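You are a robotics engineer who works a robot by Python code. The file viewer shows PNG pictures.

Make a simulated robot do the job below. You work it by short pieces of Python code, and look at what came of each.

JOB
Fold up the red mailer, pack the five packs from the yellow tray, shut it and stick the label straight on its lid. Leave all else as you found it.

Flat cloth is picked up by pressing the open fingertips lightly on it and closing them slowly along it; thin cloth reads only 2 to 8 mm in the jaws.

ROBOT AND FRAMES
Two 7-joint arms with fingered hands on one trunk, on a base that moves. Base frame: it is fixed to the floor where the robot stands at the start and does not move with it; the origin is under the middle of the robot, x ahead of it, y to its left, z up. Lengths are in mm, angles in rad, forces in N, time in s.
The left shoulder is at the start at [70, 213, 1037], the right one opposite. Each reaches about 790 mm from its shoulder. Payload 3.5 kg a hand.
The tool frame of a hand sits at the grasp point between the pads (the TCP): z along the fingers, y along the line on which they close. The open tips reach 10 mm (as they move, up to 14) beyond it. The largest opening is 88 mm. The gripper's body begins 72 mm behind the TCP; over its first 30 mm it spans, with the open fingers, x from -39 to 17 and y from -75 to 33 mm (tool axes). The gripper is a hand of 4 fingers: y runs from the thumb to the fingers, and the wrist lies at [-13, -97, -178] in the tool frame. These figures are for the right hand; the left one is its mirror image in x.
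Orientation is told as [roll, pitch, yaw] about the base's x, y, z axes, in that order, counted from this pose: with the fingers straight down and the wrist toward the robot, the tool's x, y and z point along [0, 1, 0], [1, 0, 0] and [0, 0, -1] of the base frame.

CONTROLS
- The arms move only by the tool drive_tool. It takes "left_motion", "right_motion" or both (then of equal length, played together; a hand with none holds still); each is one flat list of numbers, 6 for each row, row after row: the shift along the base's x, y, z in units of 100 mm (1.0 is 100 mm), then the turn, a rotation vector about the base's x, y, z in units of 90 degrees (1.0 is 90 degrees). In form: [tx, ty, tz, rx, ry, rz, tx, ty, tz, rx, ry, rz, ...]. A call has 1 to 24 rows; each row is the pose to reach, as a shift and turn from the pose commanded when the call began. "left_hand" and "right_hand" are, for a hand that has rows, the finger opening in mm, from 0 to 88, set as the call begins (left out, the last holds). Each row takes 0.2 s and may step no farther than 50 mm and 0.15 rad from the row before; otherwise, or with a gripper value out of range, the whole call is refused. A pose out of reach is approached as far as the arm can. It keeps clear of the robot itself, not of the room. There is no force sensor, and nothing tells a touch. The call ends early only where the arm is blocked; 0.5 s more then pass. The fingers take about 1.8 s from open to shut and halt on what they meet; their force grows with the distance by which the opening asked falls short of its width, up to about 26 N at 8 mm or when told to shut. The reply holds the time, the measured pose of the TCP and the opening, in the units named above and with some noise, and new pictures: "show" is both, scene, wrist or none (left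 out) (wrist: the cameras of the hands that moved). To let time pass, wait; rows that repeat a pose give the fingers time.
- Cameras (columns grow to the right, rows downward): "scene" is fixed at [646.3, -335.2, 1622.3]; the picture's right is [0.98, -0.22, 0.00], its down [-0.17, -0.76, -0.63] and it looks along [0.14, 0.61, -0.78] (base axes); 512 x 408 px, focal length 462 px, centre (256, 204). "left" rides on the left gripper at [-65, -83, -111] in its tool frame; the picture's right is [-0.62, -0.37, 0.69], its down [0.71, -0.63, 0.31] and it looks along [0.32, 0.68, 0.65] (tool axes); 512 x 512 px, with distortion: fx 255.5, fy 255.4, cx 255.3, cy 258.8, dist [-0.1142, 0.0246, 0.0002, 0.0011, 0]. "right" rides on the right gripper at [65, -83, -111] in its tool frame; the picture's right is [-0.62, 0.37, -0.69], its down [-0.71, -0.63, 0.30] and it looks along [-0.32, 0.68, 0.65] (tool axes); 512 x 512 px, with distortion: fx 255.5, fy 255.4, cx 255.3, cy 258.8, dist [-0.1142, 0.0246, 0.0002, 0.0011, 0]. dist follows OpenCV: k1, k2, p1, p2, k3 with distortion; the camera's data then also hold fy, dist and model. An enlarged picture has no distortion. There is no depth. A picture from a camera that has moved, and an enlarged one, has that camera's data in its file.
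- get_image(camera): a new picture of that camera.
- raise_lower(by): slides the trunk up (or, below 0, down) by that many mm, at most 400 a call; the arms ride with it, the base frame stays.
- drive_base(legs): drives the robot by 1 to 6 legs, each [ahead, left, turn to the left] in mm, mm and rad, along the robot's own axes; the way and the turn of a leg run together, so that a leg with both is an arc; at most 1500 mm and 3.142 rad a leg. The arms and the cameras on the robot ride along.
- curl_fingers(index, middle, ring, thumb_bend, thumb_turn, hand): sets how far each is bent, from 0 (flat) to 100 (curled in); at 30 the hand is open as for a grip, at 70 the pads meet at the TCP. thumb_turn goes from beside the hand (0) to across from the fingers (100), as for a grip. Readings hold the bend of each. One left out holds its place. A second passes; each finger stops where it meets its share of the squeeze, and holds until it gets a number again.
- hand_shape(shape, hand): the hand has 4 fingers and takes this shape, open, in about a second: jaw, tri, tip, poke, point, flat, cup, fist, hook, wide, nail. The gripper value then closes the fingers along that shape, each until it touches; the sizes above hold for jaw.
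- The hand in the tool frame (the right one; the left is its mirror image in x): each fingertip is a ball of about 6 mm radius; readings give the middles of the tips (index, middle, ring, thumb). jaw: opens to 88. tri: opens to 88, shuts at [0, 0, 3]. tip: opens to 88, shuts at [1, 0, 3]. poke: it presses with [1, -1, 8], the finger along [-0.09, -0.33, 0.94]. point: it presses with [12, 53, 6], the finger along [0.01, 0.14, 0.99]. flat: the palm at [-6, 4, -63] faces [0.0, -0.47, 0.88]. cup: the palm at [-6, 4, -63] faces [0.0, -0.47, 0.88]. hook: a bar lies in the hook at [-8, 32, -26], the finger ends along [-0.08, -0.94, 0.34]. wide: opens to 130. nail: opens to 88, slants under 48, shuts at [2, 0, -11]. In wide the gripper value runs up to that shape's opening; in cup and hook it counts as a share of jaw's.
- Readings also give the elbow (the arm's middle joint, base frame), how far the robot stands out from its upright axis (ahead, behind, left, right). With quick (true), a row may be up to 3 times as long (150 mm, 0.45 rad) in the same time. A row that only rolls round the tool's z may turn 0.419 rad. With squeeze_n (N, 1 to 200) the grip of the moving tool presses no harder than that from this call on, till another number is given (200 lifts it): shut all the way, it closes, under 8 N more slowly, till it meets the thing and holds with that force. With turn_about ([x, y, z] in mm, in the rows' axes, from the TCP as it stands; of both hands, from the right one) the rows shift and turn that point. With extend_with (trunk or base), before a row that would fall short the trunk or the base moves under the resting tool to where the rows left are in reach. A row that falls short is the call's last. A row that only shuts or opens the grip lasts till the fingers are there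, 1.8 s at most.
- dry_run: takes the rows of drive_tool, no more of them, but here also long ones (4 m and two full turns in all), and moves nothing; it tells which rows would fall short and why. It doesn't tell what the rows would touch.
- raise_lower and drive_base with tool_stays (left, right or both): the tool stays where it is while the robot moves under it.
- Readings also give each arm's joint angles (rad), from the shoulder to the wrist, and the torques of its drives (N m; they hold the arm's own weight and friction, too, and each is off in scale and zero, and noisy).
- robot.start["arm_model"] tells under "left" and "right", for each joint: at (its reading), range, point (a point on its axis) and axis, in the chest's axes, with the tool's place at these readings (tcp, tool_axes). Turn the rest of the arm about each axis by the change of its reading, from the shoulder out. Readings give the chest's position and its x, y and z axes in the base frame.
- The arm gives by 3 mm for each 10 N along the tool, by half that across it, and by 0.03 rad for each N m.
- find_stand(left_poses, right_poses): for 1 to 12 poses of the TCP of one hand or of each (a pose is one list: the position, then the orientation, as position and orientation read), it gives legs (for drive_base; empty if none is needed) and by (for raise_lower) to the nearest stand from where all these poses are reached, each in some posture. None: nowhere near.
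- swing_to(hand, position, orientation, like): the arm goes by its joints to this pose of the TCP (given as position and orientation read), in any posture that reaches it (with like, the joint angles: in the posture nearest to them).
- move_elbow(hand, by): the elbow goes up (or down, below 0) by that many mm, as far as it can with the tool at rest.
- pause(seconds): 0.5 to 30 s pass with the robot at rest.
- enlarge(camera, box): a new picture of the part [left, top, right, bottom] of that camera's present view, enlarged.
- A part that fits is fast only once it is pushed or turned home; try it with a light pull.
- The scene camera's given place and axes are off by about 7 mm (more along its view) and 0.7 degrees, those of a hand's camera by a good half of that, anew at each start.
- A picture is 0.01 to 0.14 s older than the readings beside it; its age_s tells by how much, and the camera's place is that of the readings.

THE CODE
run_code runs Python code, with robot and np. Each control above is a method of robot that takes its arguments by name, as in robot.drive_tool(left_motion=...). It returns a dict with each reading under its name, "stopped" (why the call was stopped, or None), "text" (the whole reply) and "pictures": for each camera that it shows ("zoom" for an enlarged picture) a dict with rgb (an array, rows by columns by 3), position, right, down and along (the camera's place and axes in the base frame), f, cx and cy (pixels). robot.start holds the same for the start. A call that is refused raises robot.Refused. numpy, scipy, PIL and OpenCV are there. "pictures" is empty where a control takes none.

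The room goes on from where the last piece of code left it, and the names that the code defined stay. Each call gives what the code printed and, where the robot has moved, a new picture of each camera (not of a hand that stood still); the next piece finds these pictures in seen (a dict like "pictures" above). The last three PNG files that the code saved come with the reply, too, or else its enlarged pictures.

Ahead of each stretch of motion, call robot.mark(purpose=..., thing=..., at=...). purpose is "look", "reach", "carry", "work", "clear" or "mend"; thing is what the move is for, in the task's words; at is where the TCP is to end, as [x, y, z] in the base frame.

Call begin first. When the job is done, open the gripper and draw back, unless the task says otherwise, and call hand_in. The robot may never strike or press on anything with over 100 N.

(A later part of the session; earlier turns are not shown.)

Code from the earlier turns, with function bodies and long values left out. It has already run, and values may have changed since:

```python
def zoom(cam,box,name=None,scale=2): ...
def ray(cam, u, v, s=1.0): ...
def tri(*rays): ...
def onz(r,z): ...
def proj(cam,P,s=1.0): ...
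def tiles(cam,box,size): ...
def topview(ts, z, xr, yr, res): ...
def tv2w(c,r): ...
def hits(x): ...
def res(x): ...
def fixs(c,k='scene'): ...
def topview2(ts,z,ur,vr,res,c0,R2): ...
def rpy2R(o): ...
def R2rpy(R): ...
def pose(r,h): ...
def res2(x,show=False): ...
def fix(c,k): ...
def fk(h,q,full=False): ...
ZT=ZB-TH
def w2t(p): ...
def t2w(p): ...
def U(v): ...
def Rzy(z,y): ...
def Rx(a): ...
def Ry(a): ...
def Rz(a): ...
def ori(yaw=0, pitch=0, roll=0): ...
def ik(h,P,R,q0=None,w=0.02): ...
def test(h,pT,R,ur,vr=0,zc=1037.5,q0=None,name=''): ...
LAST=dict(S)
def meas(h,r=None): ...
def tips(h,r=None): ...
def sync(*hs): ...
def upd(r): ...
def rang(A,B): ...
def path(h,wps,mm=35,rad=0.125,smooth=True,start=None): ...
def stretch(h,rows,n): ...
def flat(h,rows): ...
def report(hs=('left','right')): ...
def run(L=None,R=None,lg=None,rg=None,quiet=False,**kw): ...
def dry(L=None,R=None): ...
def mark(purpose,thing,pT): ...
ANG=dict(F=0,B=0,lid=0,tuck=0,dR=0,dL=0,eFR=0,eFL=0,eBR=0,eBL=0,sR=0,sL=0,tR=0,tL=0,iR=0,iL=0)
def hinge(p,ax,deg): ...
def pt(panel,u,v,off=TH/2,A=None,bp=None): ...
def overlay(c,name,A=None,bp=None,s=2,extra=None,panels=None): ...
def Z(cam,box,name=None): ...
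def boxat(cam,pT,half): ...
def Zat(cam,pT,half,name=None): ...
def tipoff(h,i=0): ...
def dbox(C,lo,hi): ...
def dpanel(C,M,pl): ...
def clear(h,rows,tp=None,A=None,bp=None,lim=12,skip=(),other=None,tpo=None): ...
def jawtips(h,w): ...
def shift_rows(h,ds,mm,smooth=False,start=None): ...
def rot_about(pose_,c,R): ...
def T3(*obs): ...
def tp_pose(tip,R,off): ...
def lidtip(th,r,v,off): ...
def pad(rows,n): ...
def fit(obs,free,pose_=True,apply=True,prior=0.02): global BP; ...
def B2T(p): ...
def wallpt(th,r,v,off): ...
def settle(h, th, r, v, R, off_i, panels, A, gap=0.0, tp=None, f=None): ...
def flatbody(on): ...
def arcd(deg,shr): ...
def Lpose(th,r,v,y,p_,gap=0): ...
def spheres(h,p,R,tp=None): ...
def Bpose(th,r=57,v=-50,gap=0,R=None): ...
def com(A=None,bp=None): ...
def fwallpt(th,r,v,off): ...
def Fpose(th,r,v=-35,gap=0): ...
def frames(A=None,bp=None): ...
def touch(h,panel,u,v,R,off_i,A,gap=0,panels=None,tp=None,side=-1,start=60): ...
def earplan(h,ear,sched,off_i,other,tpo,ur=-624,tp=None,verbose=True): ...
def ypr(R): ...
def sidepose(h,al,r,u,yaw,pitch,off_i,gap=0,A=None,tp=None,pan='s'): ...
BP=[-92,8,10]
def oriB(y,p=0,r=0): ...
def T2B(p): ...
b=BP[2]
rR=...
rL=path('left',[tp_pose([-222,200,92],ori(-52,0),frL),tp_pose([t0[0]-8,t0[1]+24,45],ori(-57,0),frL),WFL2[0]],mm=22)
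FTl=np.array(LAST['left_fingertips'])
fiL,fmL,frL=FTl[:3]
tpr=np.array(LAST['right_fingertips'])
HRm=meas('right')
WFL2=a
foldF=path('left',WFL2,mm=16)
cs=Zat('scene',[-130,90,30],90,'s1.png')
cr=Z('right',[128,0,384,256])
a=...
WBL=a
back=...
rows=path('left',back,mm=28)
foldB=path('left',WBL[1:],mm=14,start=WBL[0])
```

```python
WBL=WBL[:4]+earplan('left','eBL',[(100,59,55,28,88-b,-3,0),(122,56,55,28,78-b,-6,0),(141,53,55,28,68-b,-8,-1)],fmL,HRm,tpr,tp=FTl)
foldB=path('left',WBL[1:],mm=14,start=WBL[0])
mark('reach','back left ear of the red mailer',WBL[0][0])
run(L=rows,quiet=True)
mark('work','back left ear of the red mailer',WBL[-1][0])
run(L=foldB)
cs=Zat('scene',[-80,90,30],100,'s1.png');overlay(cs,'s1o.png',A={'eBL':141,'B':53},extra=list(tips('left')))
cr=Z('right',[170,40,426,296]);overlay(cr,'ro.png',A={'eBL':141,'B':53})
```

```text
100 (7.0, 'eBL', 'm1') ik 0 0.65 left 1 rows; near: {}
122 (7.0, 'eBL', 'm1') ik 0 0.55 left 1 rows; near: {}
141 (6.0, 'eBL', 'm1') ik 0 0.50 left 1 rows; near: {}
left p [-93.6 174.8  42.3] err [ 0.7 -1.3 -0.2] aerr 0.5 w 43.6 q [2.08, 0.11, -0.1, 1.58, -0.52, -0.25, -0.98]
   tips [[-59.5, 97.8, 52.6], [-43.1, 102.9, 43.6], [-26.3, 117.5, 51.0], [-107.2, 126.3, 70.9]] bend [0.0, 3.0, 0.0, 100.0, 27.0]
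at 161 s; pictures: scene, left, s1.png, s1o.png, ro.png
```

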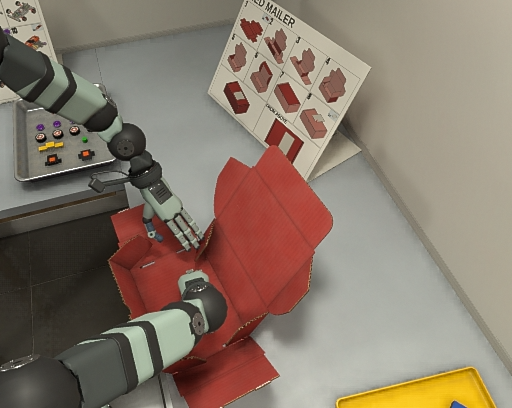

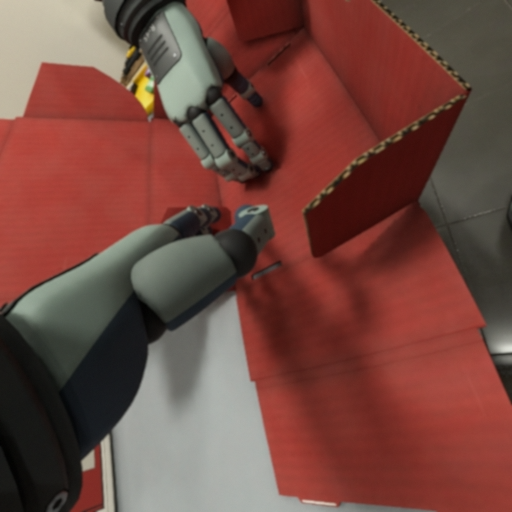

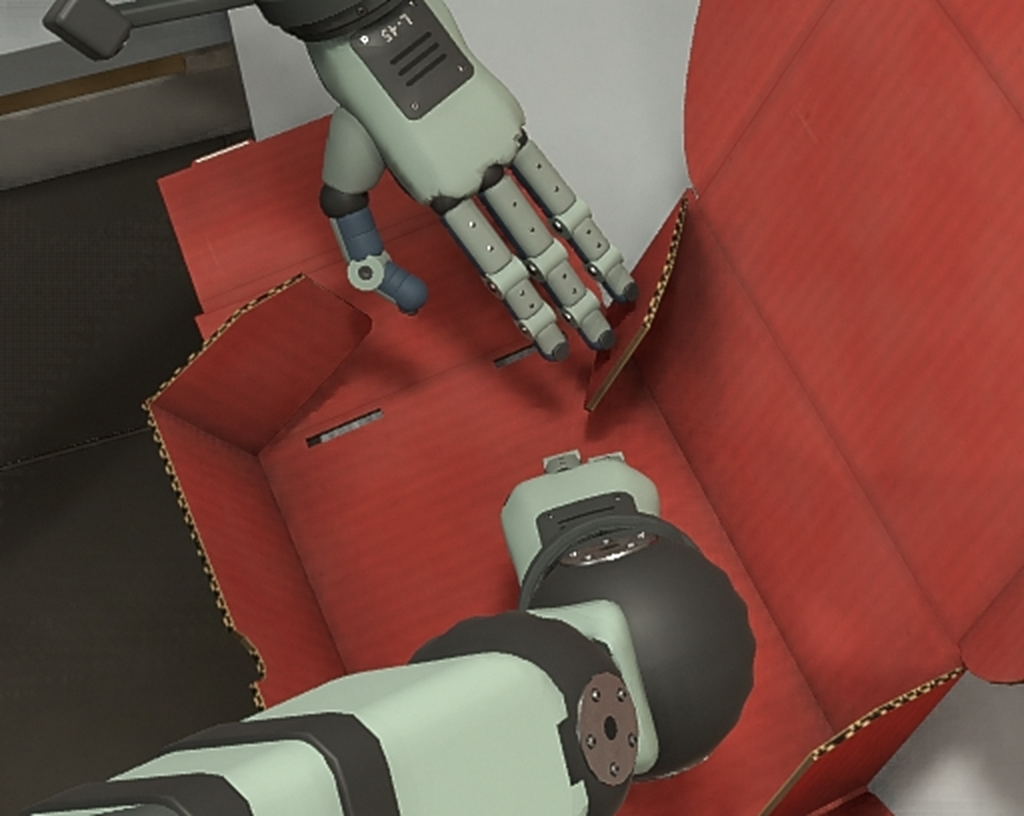

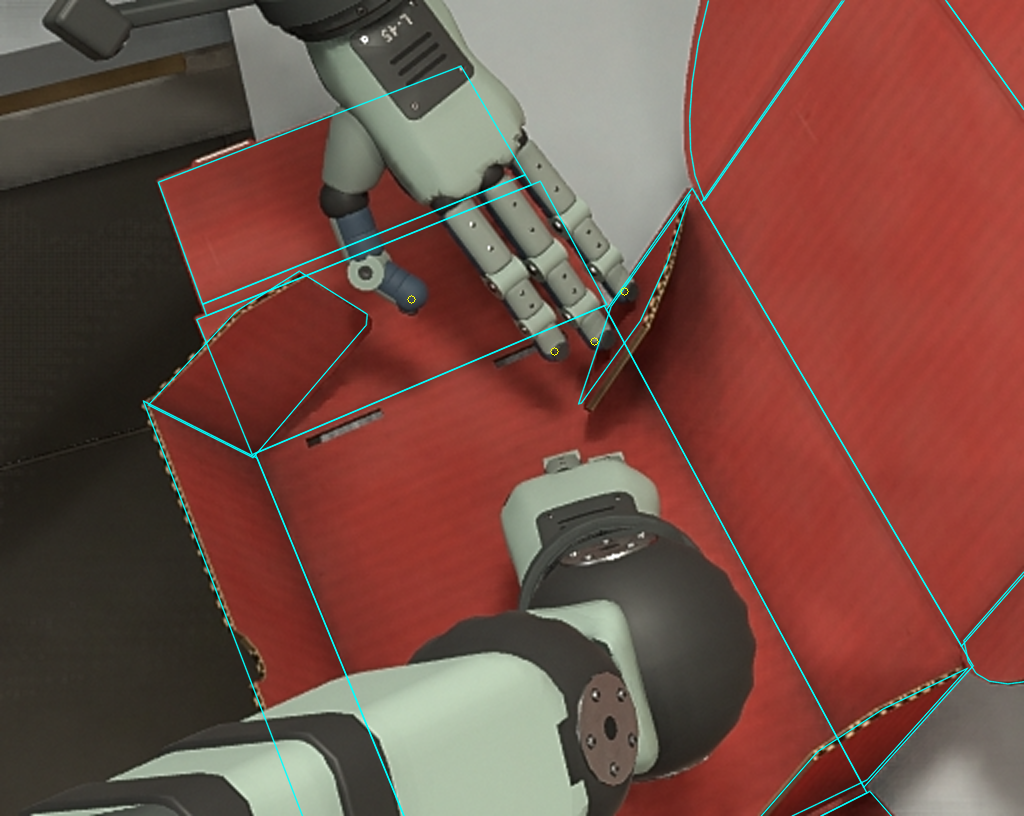

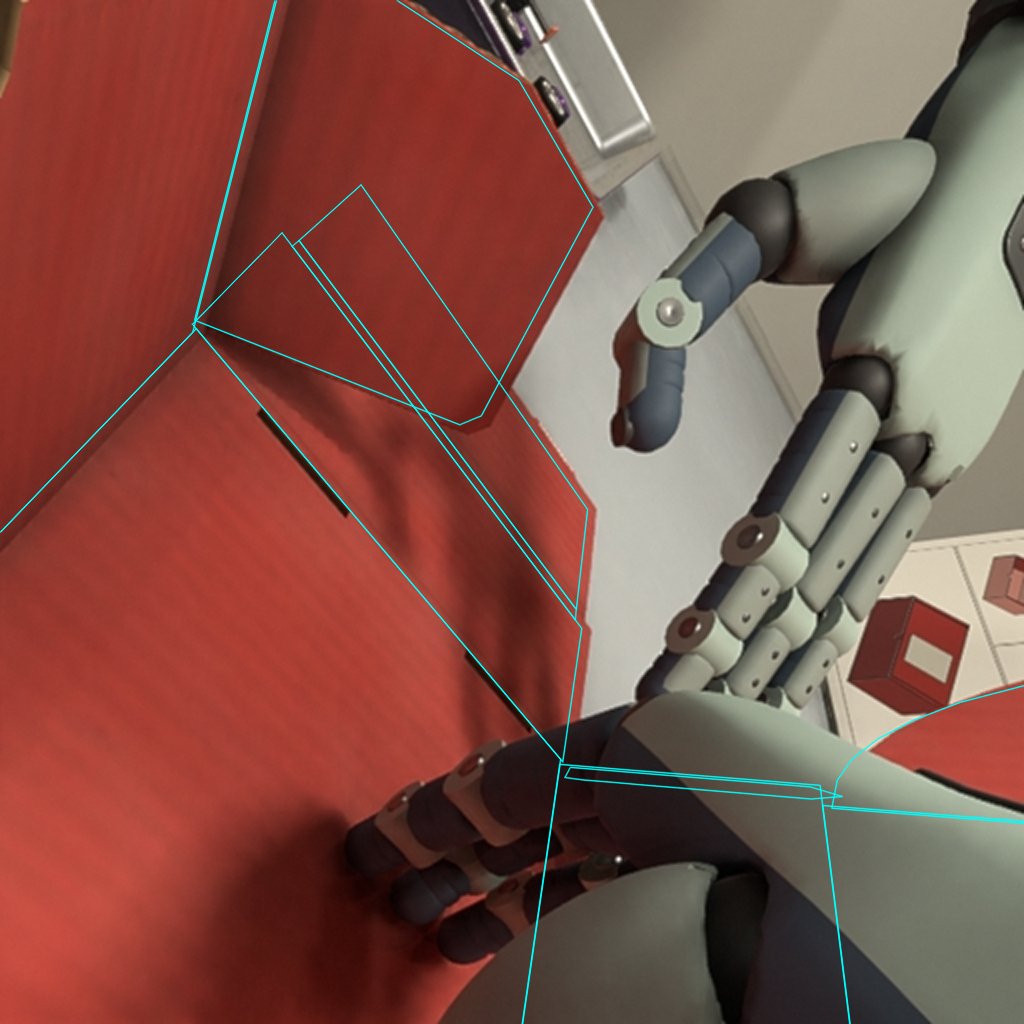

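```python
ANG.update(eBL=76,B=55)
WS=[]
for al,r,u,y,p_,g in [(0,60,-51,32,21,4),(16,60,-51,33,20,0),(31,59,-49,40,15,0),(48,58,-46,52,9,0),(66,56,-44,63,3,0),(80,55,-43,70,0,-1),(90,55,-42,72,0,-2)]:
    ps,info=sidepose('left',al,r,u,y-b,p_,fmL,gap=g,tp=FTl);WS.append(ps);print(al,info,(ps[0]+ps[1]@fmL).round(0),[T2B(ps[0]+ps[1]@t).round(0).tolist() for t in FTl[:3]],end=' ')
    clear('left',[ps],A={'sL':al,'eFL':max(72,min(al+5,100)),'eBL':max(75,al)},other=HRm,tpo=tpr,lim=12,skip=('sL',))
t0=WS[0][0]+WS[0][1]@fmL
back=[WBL[5],WBL[4],tp_pose(B2T([40,156,54]),oriB(-84,0),fmL),tp_pose(B2T([-15,192,46]),oriB(-66,4),fmL),tp_pose(B2T([-85,196,28]),oriB(-50,12),fmL),tp_pose(B2T([-96,192,-8]),oriB(-42,18),fmL),WS[0]]
rows=path('left',back,mm=30)
clear('left',rows[4:],other=HRm,tpo=tpr,lim=20)
lift=path('left',WS[1:],mm=12,start=WS[0]);print(len(rows),len(lift))
dry(L=rows+lift)
```

```text
0 (19.0, 'iL', 'r0.6') [-168.  186.  -18.] [[-68.0, 169.0, -17.0], [-51.0, 181.0, -18.0], [-48.0, 200.0, -18.0]] left 1 rows; near: {'table': (4.1, 'r1', 0), 'tL': (7.8, 'm0.6', 0), 'iL': (3.8, 'r0.6', 0)}
16 (13.0, 'sL', 'i0.8') [-168.  188.    5.] [[-68.0, 171.0, 6.0], [-51.0, 182.0, 5.0], [-48.0, 201.0, 5.0]] left 1 rows; near: {'table': (5.2, 'r1', 0), 'tL': (5.6, 'm0.6', 0), 'iL': (6.3, 'm0.6', 0)}
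31 (13.5, 'sL', 'i0.8') [-165.  184.   20.] [[-67.0, 169.0, 22.0], [-49.0, 178.0, 20.0], [-44.0, 197.0, 21.0]] left 1 rows; near: {'tL': (6.1, 'i0.8', 0), 'iL': (9.0, 'm0.6', 0)}
48 (12.5, 'sL', 'i1') [-161.  175.   36.] [[-65.0, 164.0, 39.0], [-46.0, 169.0, 36.0], [-37.0, 186.0, 37.0]] left 1 rows; near: {'tL': (3.5, 'i0.8', 0), 'iL': (7.6, 'i0.8', 0)}
66 (10.0, 'sL', 'i1') [-156.  160.   48.] [[-64.0, 151.0, 52.0], [-44.0, 153.0, 48.0], [-32.0, 167.0, 51.0]] left 1 rows; near: {'tL': (6.1, 'i0.8', 0), 'iL': (9.0, 'i0.8', 0)}
80 (6.0, 'sL', 'i1') [-153.  144.   54.] [[-63.0, 137.0, 58.0], [-43.0, 136.0, 54.0], [-29.0, 149.0, 57.0]] left 1 rows; near: {'eFL': (8.9, 'm1', 0), 'tL': (7.8, 'i0.8', 0), 'iL': (10.7, 'i0.8', 0)}
90 (5.0, 'sL', 'm1') [-150.  134.   56.] [[-62.0, 127.0, 60.0], [-42.0, 126.0, 56.0], [-28.0, 138.0, 59.0]] left 1 rows; near: {'eFL': (5.7, 'i1', 0), 'tL': (8.3, 'i1', 0)}
left 10 rows; near: {'sL': (6.7, 'i0.8', 9), 'tL': (7.8, 'm0.6', 9), 'iL': (3.8, 'r0.6', 9), 'table': (4.1, 'r1', 9)}
14 11
25 rows: every row is in reach
left fingertips at the last pose, as now bent (base frame): [[513.0, 203.0, 841.0], [532.0, 208.0, 834.0], [545.0, 222.0, 840.0], [463.0, 231.0, 853.0]]
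at 161 s; pictures: scene
```

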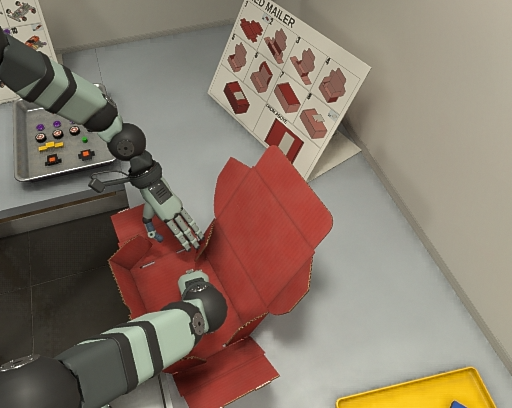

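```python
mark('reach','left side flap of the red mailer',WS[0][0])
run(L=rows)
mark('work','left side flap of the red mailer',WS[-1][0])
run(L=lift)
cs=Zat('scene',[-90,70,50],120,'s1.png');overlay(cs,'s1o.png',A={'sL':90,'eFL':95,'eBL':95},extra=list(tips('left')))
cr=Z('right',[128,0,448,320]);overlay(cr,'ro.png',A={'sL':90,'eFL':95,'eBL':95})
```

```text
left p [-241.   207.5  -64.8] err [ 1.  -0.6  1.1] aerr 0.1 w 43.6 q [1.38, 0.8, 0.2, 2.05, -1.19, 0.61, -1.98]
   tips [[-181.8, 171.5, -15.7], [-165.3, 186.3, -19.0], [-166.0, 206.8, -17.2], [-239.7, 167.5, -23.0]] bend [0.0, 0.0, 0.0, 100.0, 27.0]
left p [-195.5  209.2   39.6] err [3.1 0.5 0.7] aerr 0.1 w 49.0 q [2.22, 0.41, -0.15, 2.01, -0.53, -0.09, -1.45]
   tips [[-159.8, 131.8, 65.8], [-148.0, 134.4, 55.0], [-132.9, 149.3, 59.2], [-214.0, 165.4, 72.7]] bend [0.0, 1.0, 0.0, 100.0, 27.0]
at 167 s; pictures: scene, left, s1.png, s1o.png, ro.png
```

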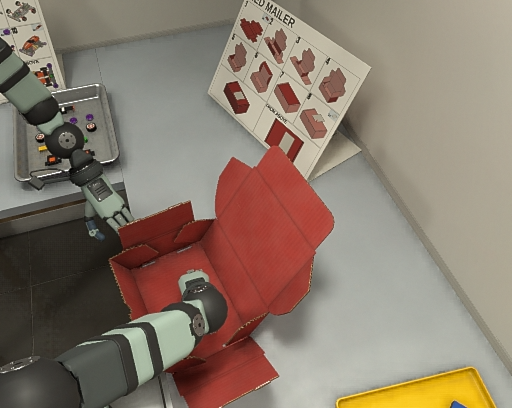

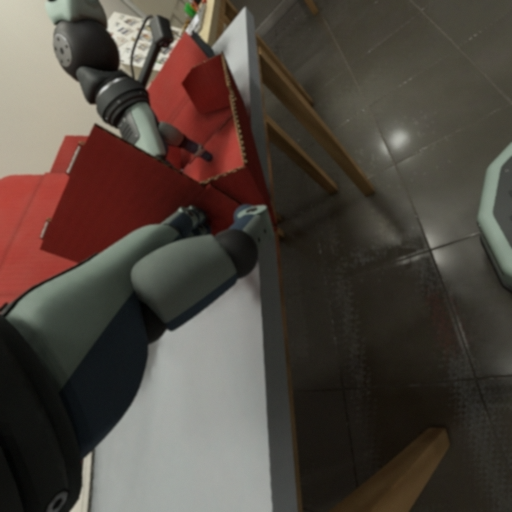

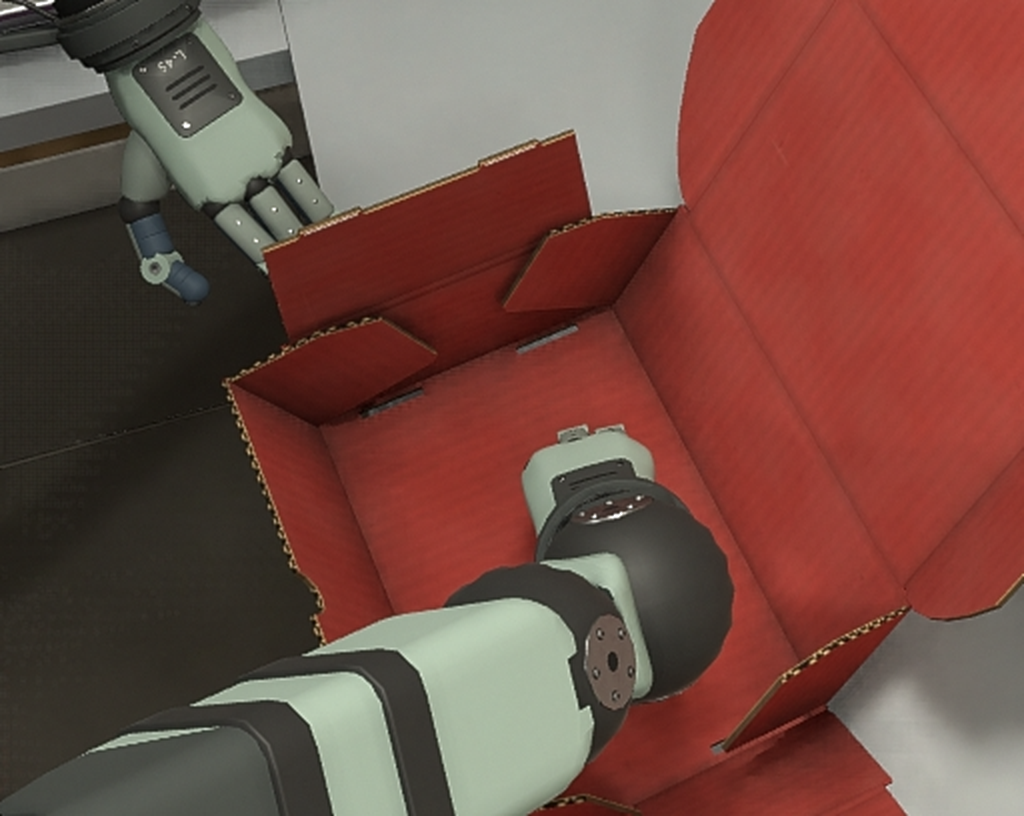

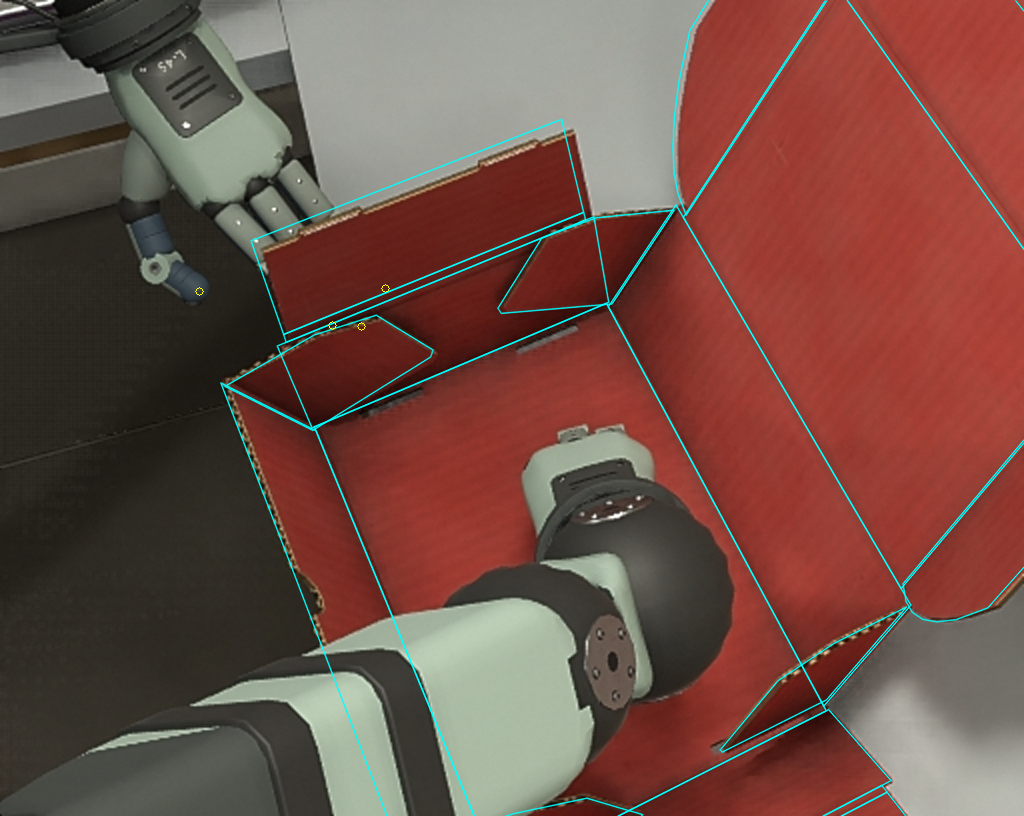

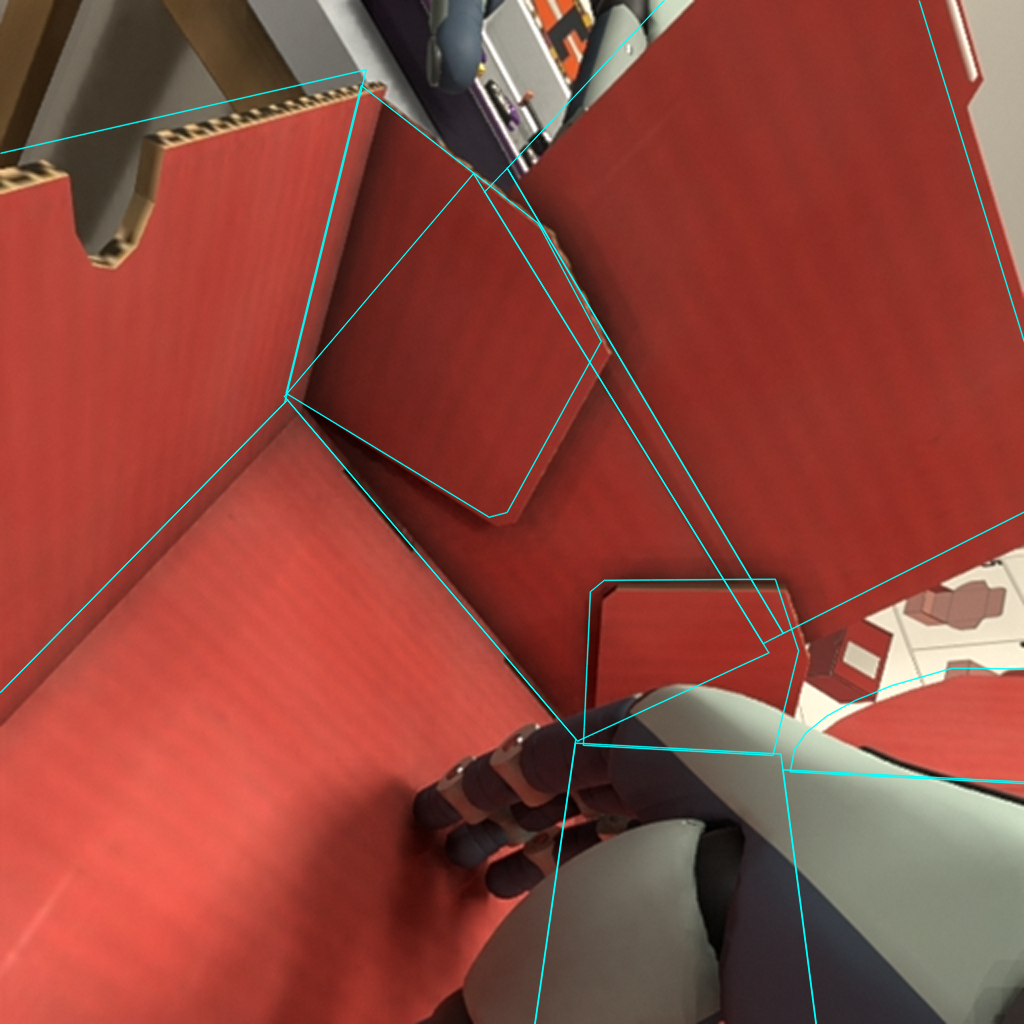

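```python
fit([(cs,('iL',70.8,271.6),(572,132)),(cs,('iL',-70.8,271.6),(264,250)),(cs,('F',-149.5,118.3),(226,381)),(cs,('eFL',-131.7,190),(380,319)),(cs,('eFL',-83.7,190),(435,351)),(cs,('eBL',131.7,190),(551,233)),(cs,('eBL',83.7,190),(504,304)),(cs,('B',149.7,118.3),(680,207)),(cs,('base',-40.5,114.2),(394,403),1.1),(cs,('base',40.5,114.2),(547,339),1.1),(cs,('sR',77.7,-194),(891,783)),(cs,('eBR',147,-117.3),(905,608)),
 (cr,('F',-149.5,118.3),(385,88),1.1),(cr,('eFL',-131.7,190),(611,352),1.1),(cr,('eBL',131.7,190),(787,590),1.1),(cr,('base',-76.5,117.3),(300,406),1.1)],['sL','tL','F','B','eFL','eBL'])
b=BP[2]
def rollpose(h,al,psi,rho,u,yaw,pitch,tp,gap=0,A=None,ref=1):
    n='L' if h=='left' else 'R';sv=1 if h=='left' else -1
    A=dict(A or {});A.update({'s'+n:al,'t'+n:psi/2,'i'+n:psi/2})
    ps,info=touch(h,'i'+n,u,sv*(200.4+rho),oriB(-sv*yaw,pitch),tp[ref],A,gap=gap,panels=['i'+n],tp=tp,start=30)
    return ps,info,A
def show(h,ps,info,A,tp,other=None,tpo=None,lim=10,ur=-624,skip=()):
    n='L' if h=='left' else 'R'
    q,e,a,m=ik(h,ps[0]-[ur,0,1130-ZT],ps[1])
    print(A.get('s'+n),A.get('t'+n,0)*2,info,'ik %.0f %.2f'%(e,m),'mid',T2B(ps[0]+ps[1]@tp[1]).round(0),'th',T2B(ps[0]+ps[1]@tp[3]).round(0),end=' ')
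    clear(h,[ps],tp=tp,A=A,other=other,tpo=tpo,lim=lim,skip=('i'+n,)+tuple(skip))
j64=jawtips('left',64)
flatbody(True)
PA1,i1,A1=rollpose('left',80,4,8,-30,72,18,FTl);show('left',PA1,i1,A1,FTl,HRm,tpr)
PA2,i2,A2=rollpose('left',77,6,36,-12,74,36,FTl);show('left',PA2,i2,A2,FTl,HRm,tpr)
flatbody(False)
WB=[]
for al,psi,rho,u,y,p_ in [(80,10,46,0,76,42),(86,28,47,0,80,42),(88,52,48,0,85,39),(89,72,48,0,88,34),(90,90,48,0,90,28)]:
    ps,i,A=rollpose('left',al,psi,rho,u,y,p_,j64);WB.append(ps);show('left',ps,i,A,j64,HRm,tpr)
rA=path('left',[PA1,PA2],mm=18,rad=0.11);rB=path('left',[WB[0]],mm=8,start=PA2);rC=path('left',WB[1:],mm=10,start=WB[0]);print(len(rA),len(rB),len(rC))
dry(L=rA+rB+rC)
```

```text
iL 70.8 271.6 0.1;   iL -70.8 271.6 0.9;   F -149.5 118.3 1.5;   eFL -131.7 190 1.3;   eFL -83.7 190 1.6;   eBL 131.7 190 1.0;   eBL 83.7 190 0.2;   B 149.7 118.3 2.1;   base -40.5 114.2 0.5;   base 40.5 114.2 1.3;   sR 77.7 -194 0.7;   eBR 147 -117.3 1.6;   F -149.5 118.3 1.4;   eFL -131.7 190 1.8;   eBL 131.7 190 1.2;   base -76.5 117.3 2.1;
pose [-87.5  16.5   8.4] {'sL': 74.6, 'tL': 32.8, 'F': 65.7, 'B': 54.1, 'eFL': 97.2, 'eBL': 94.9}
80 4.0 (7.0, 'iL', 'm1') ik 0 0.57 mid [-30. 142.  87.] th [-92. 186.  84.] left 1 rows; near: {'sL': (9.0, 'm1', 0), 'tL': (3.5, 'm1', 0)}
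77 6.0 (7.0, 'iL', 'm1') ik 0 0.46 mid [-12. 150. 114.] th [-71. 192.  92.] left 1 rows; near: {}
80 10.0 (10.0, 'iL', 'i1') ik 0 0.46 mid [  0. 144. 126.] th [-23. 198.  76.] left 1 rows; near: {}
86 28.0 (8.5, 'iL', 'i1') ik 0 0.45 mid [ -0. 113. 127.] th [-19. 169.  77.] left 1 rows; near: {}
88 52.0 (7.0, 'iL', 'i1') ik 0 0.46 mid [  0.  88. 116.] th [-14. 148.  70.] left 1 rows; near: {}
89 72.0 (7.0, 'iL', 'm1') ik 0 0.47 mid [  0.  75. 102.] th [-11. 139.  60.] left 1 rows; near: {}
90 90.0 (7.0, 'iL', 'm1') ik 0 0.50 mid [ 0. 68. 86.] th [ -9. 136.  51.] left 1 rows; near: {'sL': (8.7, 't1', 0)}
6 9 9
24 rows: every row is in reach
left fingertips at the last pose, as now bent (base frame): [[587.0, 134.0, 916.0], [599.0, 129.0, 907.0], [617.0, 141.0, 908.0], [541.0, 175.0, 895.0]]
at 167 s; pictures: scene
```

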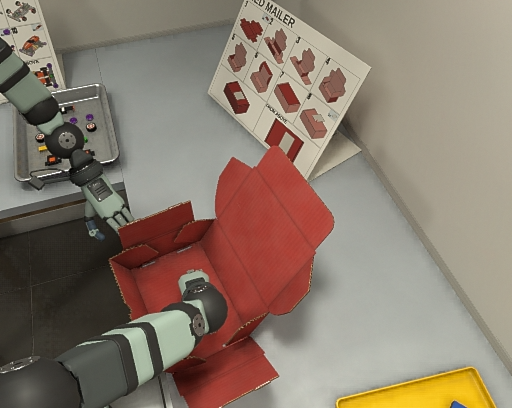

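```python
ANG.update(sL=80,tL=5,iL=5,eFL=85,eBL=85)
rB=path('left',[WB[0]],mm=11,start=PA2)
mark('reach','left inner wall of the red mailer',WB[0][0])
run(L=rA,quiet=True)
run(L=rB,lg=64)
cs=Zat('scene',[-90,90,70],110,'s1.png');overlay(cs,'s1o.png',extra=list(tips('left')))
cl=Z('left',[0,0,512,512]);overlay(cl,'lo.png')
```

```text
left p [-126.   184.5  102.2] err [ 2.5  0.9 -0.4] aerr 0.2 w 63.3 q [1.84, 0.8, 0.18, 1.58, -1.06, -0.44, -1.47]
   tips [[-119.3, 154.4, 124.9], [-106.6, 159.9, 126.0], [-93.7, 166.0, 128.5], [-136.5, 209.9, 75.1]] bend [41.0, 41.0, 41.0, 41.0, 99.0]
at 172 s; pictures: scene, left, s1.png, s1o.png, lo.png
```

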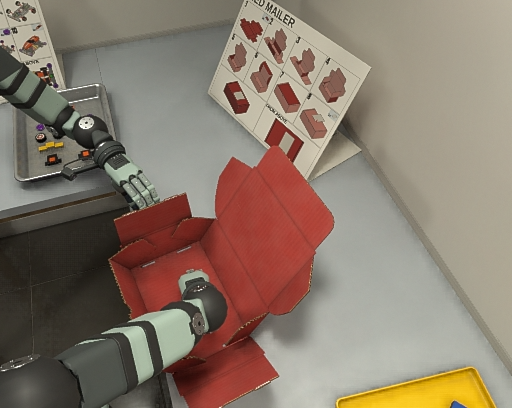

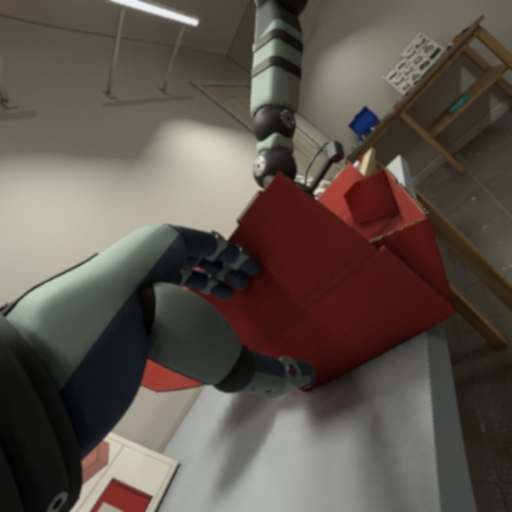

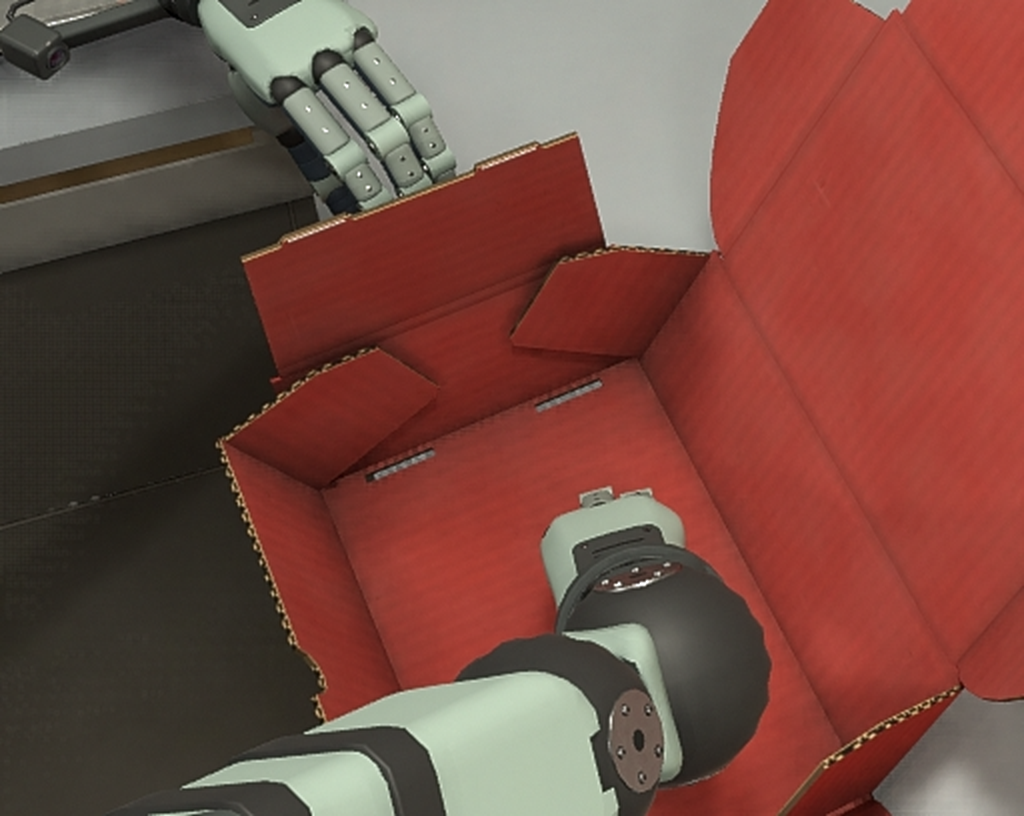

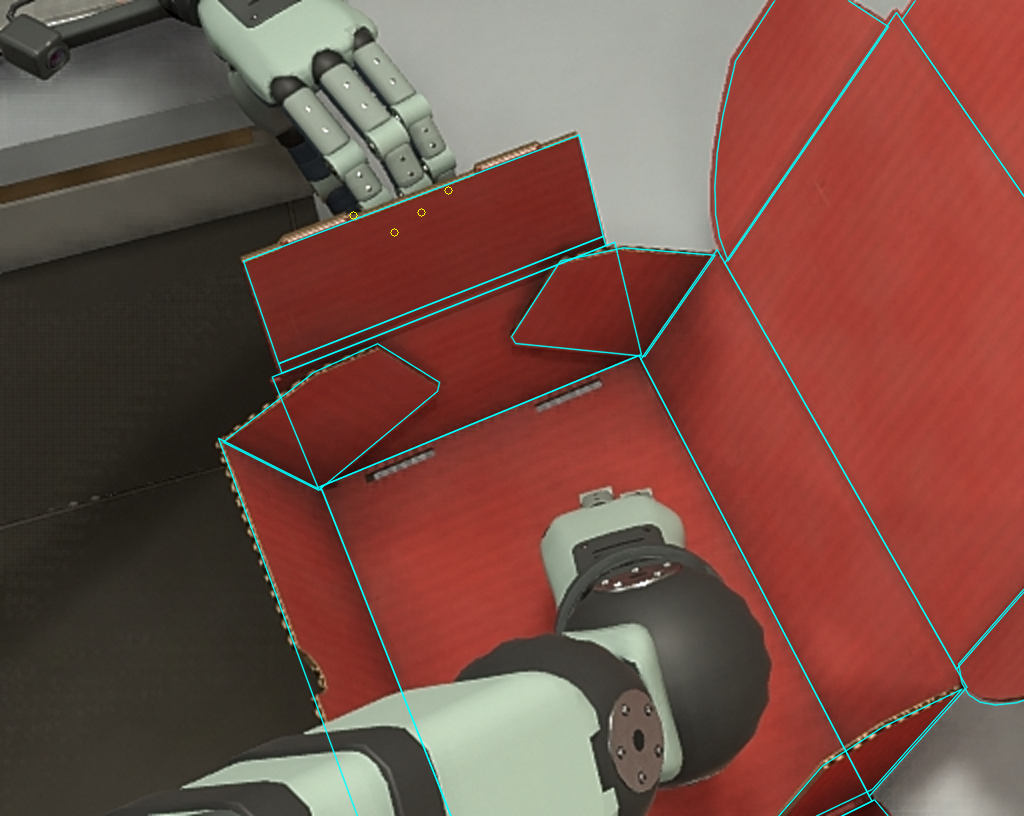

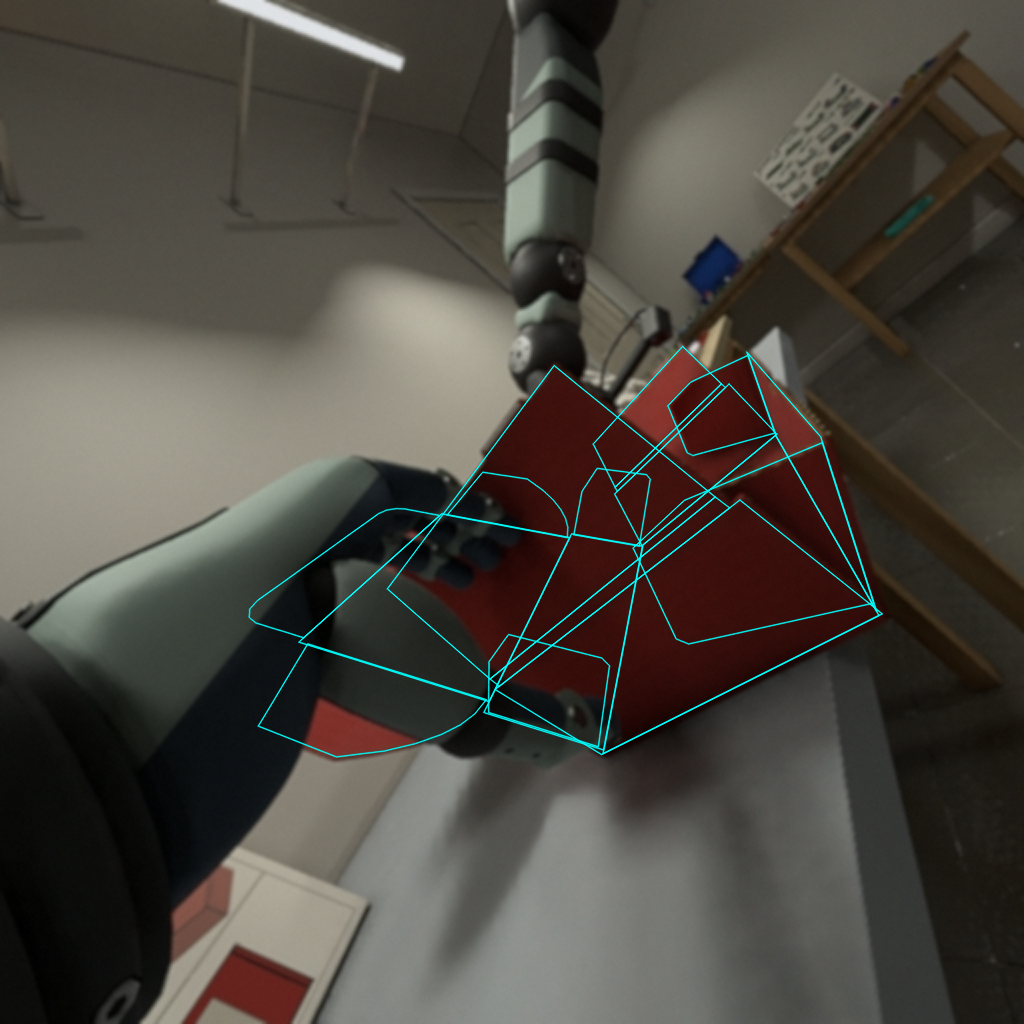

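```python
ps,i,A=rollpose('left',90,84,48,0,90,30,j64)
rC=path('left',WB[1:4]+[ps],mm=10)
mark('work','left inner wall of the red mailer',ps[0])
run(L=rC)
ANG.update(sL=90,tL=42,iL=42,eFL=95,eBL=100)
cs=Zat('scene',[-90,70,60],110,'s1.png');overlay(cs,'s1o.png',extra=list(tips('left')))
cr=Z('right',[128,0,448,320],'r.png');report(['right'])
```

```text
left p [-110.3  116.    77.6] err [ 1.4 -2.   2.7] aerr 0.5 w 66.4 q [1.8, 0.53, 0.24, 1.4, -0.94, -0.54, -1.38]
   tips [[-110.5, 81.3, 93.8], [-95.5, 80.4, 95.8], [-82.7, 85.6, 97.5], [-114.9, 148.0, 56.5]] bend [41.0, 38.0, 41.0, 41.0, 99.0]
right p [-77.9  -3.   10.9] err [3.  4.  9.9] aerr 0.9 w 77.2 q [1.72, 0.13, 0.62, 1.16, -0.03, -0.59, -1.57]
   tips [[-82.1, 39.4, 7.8], [-67.1, 40.7, 8.7], [-54.1, 41.0, 11.7], [-77.6, -46.8, 7.6]] bend [36.0, 35.0, 36.0, 34.0, 98.0]
at 174 s; pictures: scene, left, s1.png, s1o.png, r.png
```

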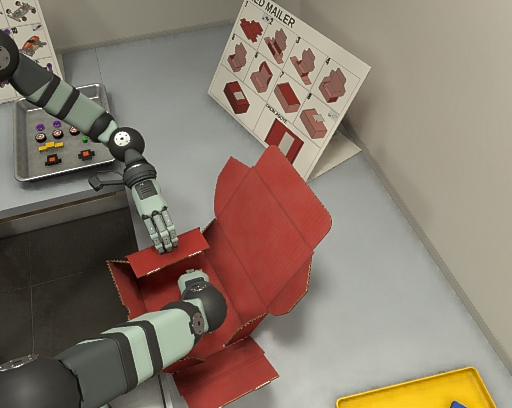

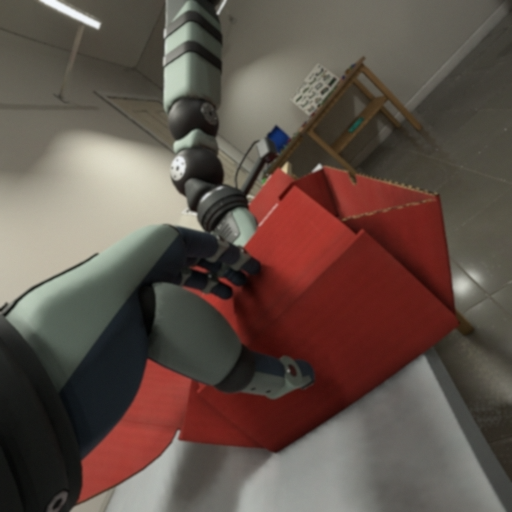

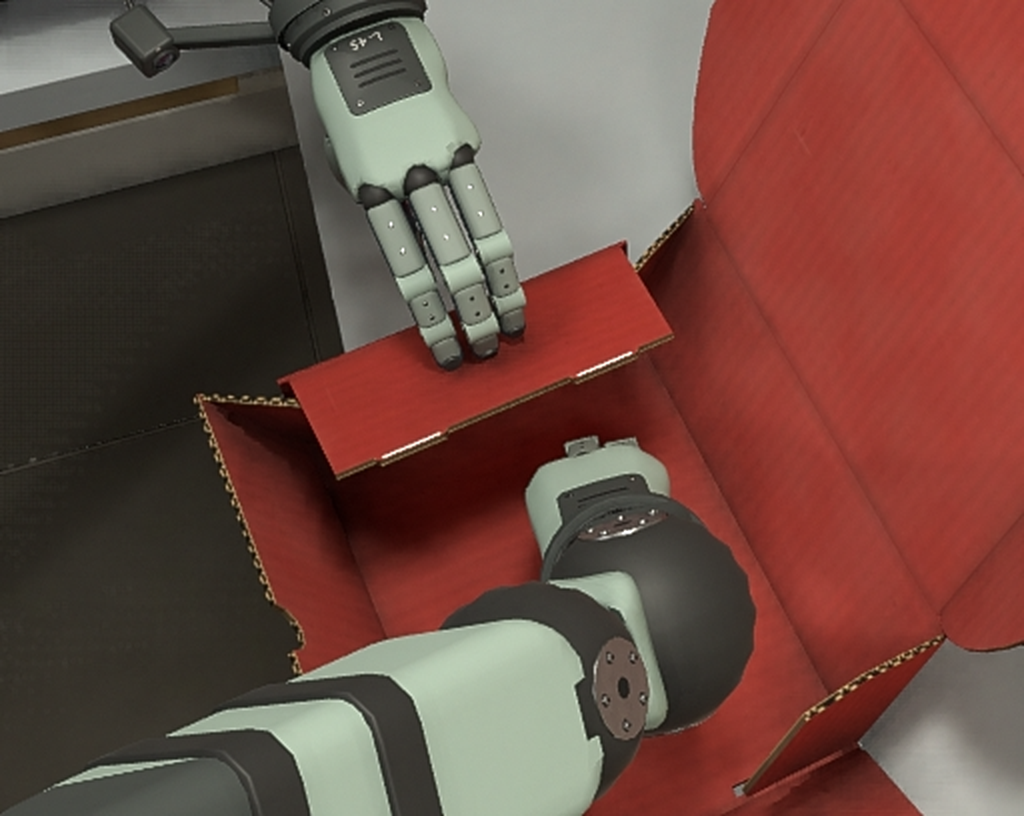

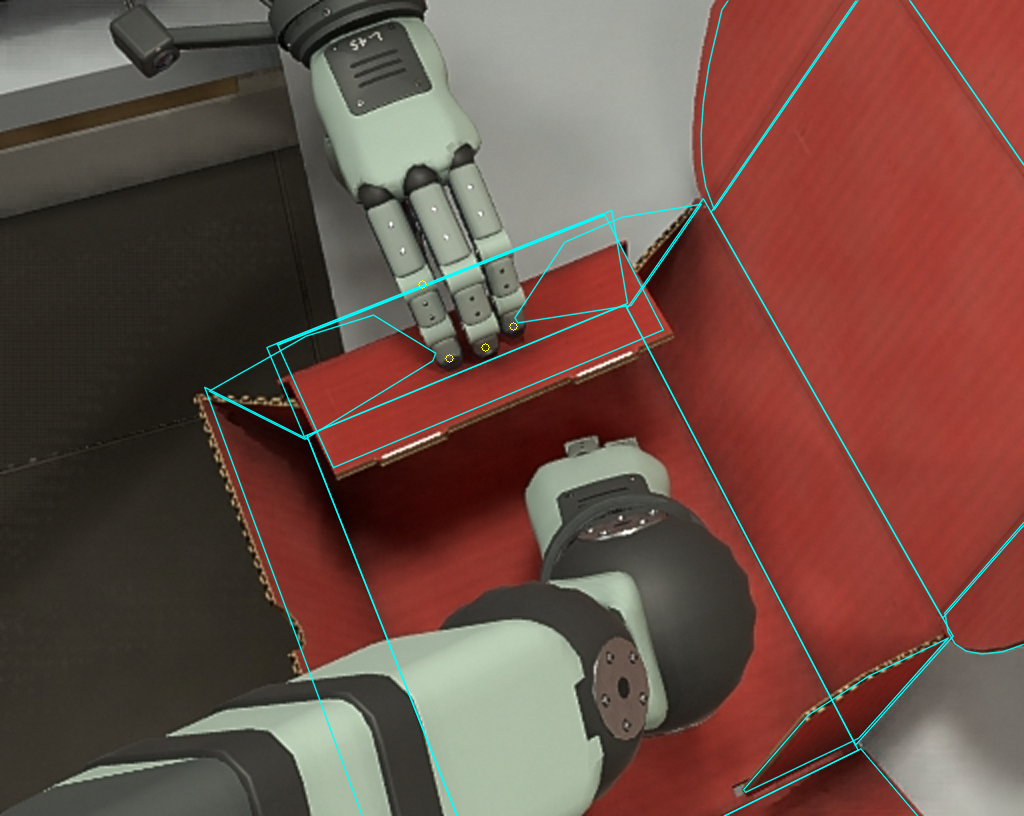

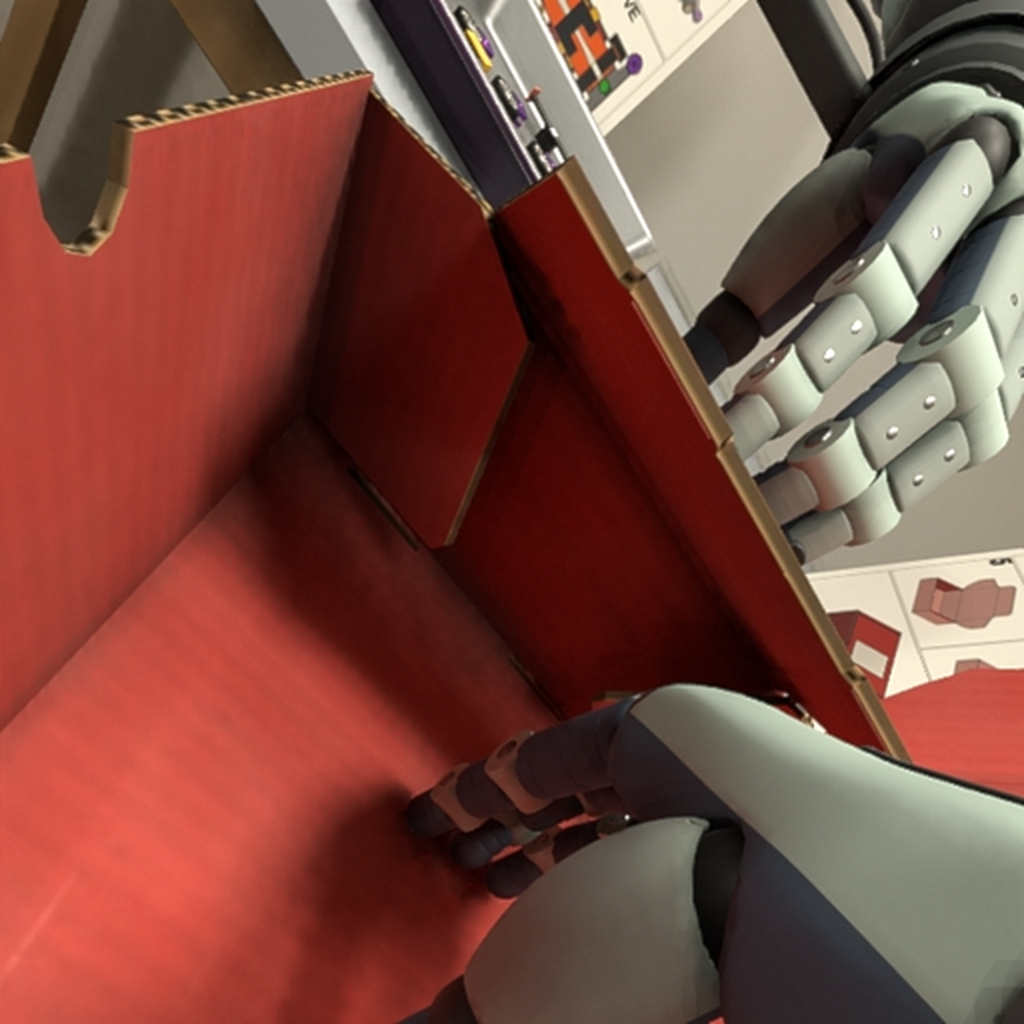

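```python
cl=Z('left',[0,0,512,512],'l.png')
ANG.update(sL=100,tL=35,iL=35,eFL=120,eBL=125)
fit([(cs,('iL',70.8,271.6),(673,336),-1.1),(cs,('iL',-70.8,271.6),(335,474),-1.1),(cs,('F',-149.5,118.3),(197,397)),(cs,('sL',-77.7,194),(279,381),-1.1),(cs,('sL',77.7,194),(626,241),-1.1),(cs,('B',149.7,118.3),(695,203)),(cs,('base',40.5,-114.2),(790,768),1.1),(cs,('eBR',147,-117.3),(941,638)),(cs,('eBR',131.7,-190),(806,718)),
 (cr,('F',-149.5,118.3),(373,77),1.1),(cr,('eFL',-131.7,190),(526,343),1.1),(cr,('iL',-70.8,271.6),(558,172),1.1),(cr,('base',-76.5,117.3),(305,412),1.1),
 (cl,('sL',-77.7,194),(724,461),-1.1),(cl,('sL',-77.7,120.7),(916,641),-1.1),(cl,('sL',77.7,120.7),(555,902),-1.1),(cl,('F',-149.5,118.3),(878,391)),(cl,('iL',-70.8,271.6),(590,364),-1.1),(cl,('B',149.7,118.3),(362,876))],['sL','tL','iL','F','B','eFL','eBR'])
overlay(cl,'lo.png',panels=['sL','tL','iL','F','B','eFL','eBL']);overlay(cs,'s1o.png');print([T2B(t).round(1) for t in tips('left')])
```

```text
iL 70.8 271.6 2.2;   iL -70.8 271.6 0.9;   F -149.5 118.3 3.3;   sL -77.7 194 1.6;   sL 77.7 194 1.5;   B 149.7 118.3 4.4;   base 40.5 -114.2 8.9;   eBR 147 -117.3 3.5;   eBR 131.7 -190 1.6;   F -149.5 118.3 2.1;   eFL -131.7 190 2.5;   iL -70.8 271.6 1.7;   base -76.5 117.3 3.5;   sL -77.7 194 5.3;   sL -77.7 120.7 3.3;   sL 77.7 120.7 6.3;   F -149.5 118.3 4.3;   iL -70.8 271.6 9.6;   B 149.7 118.3 5.0;
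pose [-88.5  19.1   9. ] {'sL': 106.3, 'tL': 45.1, 'iL': 5.6, 'F': 62.3, 'B': 54.7, 'eFL': 129.5, 'eBR': 75.3}
[array([-11.9,  64.9,  93.8]), array([ 2.7, 61.6, 95.8]), array([16.2, 64.8, 97.5]), array([ -5.8, 131.4,  56.5])]
at 174 s; pictures: l.png, lo.png, s1o.png
```

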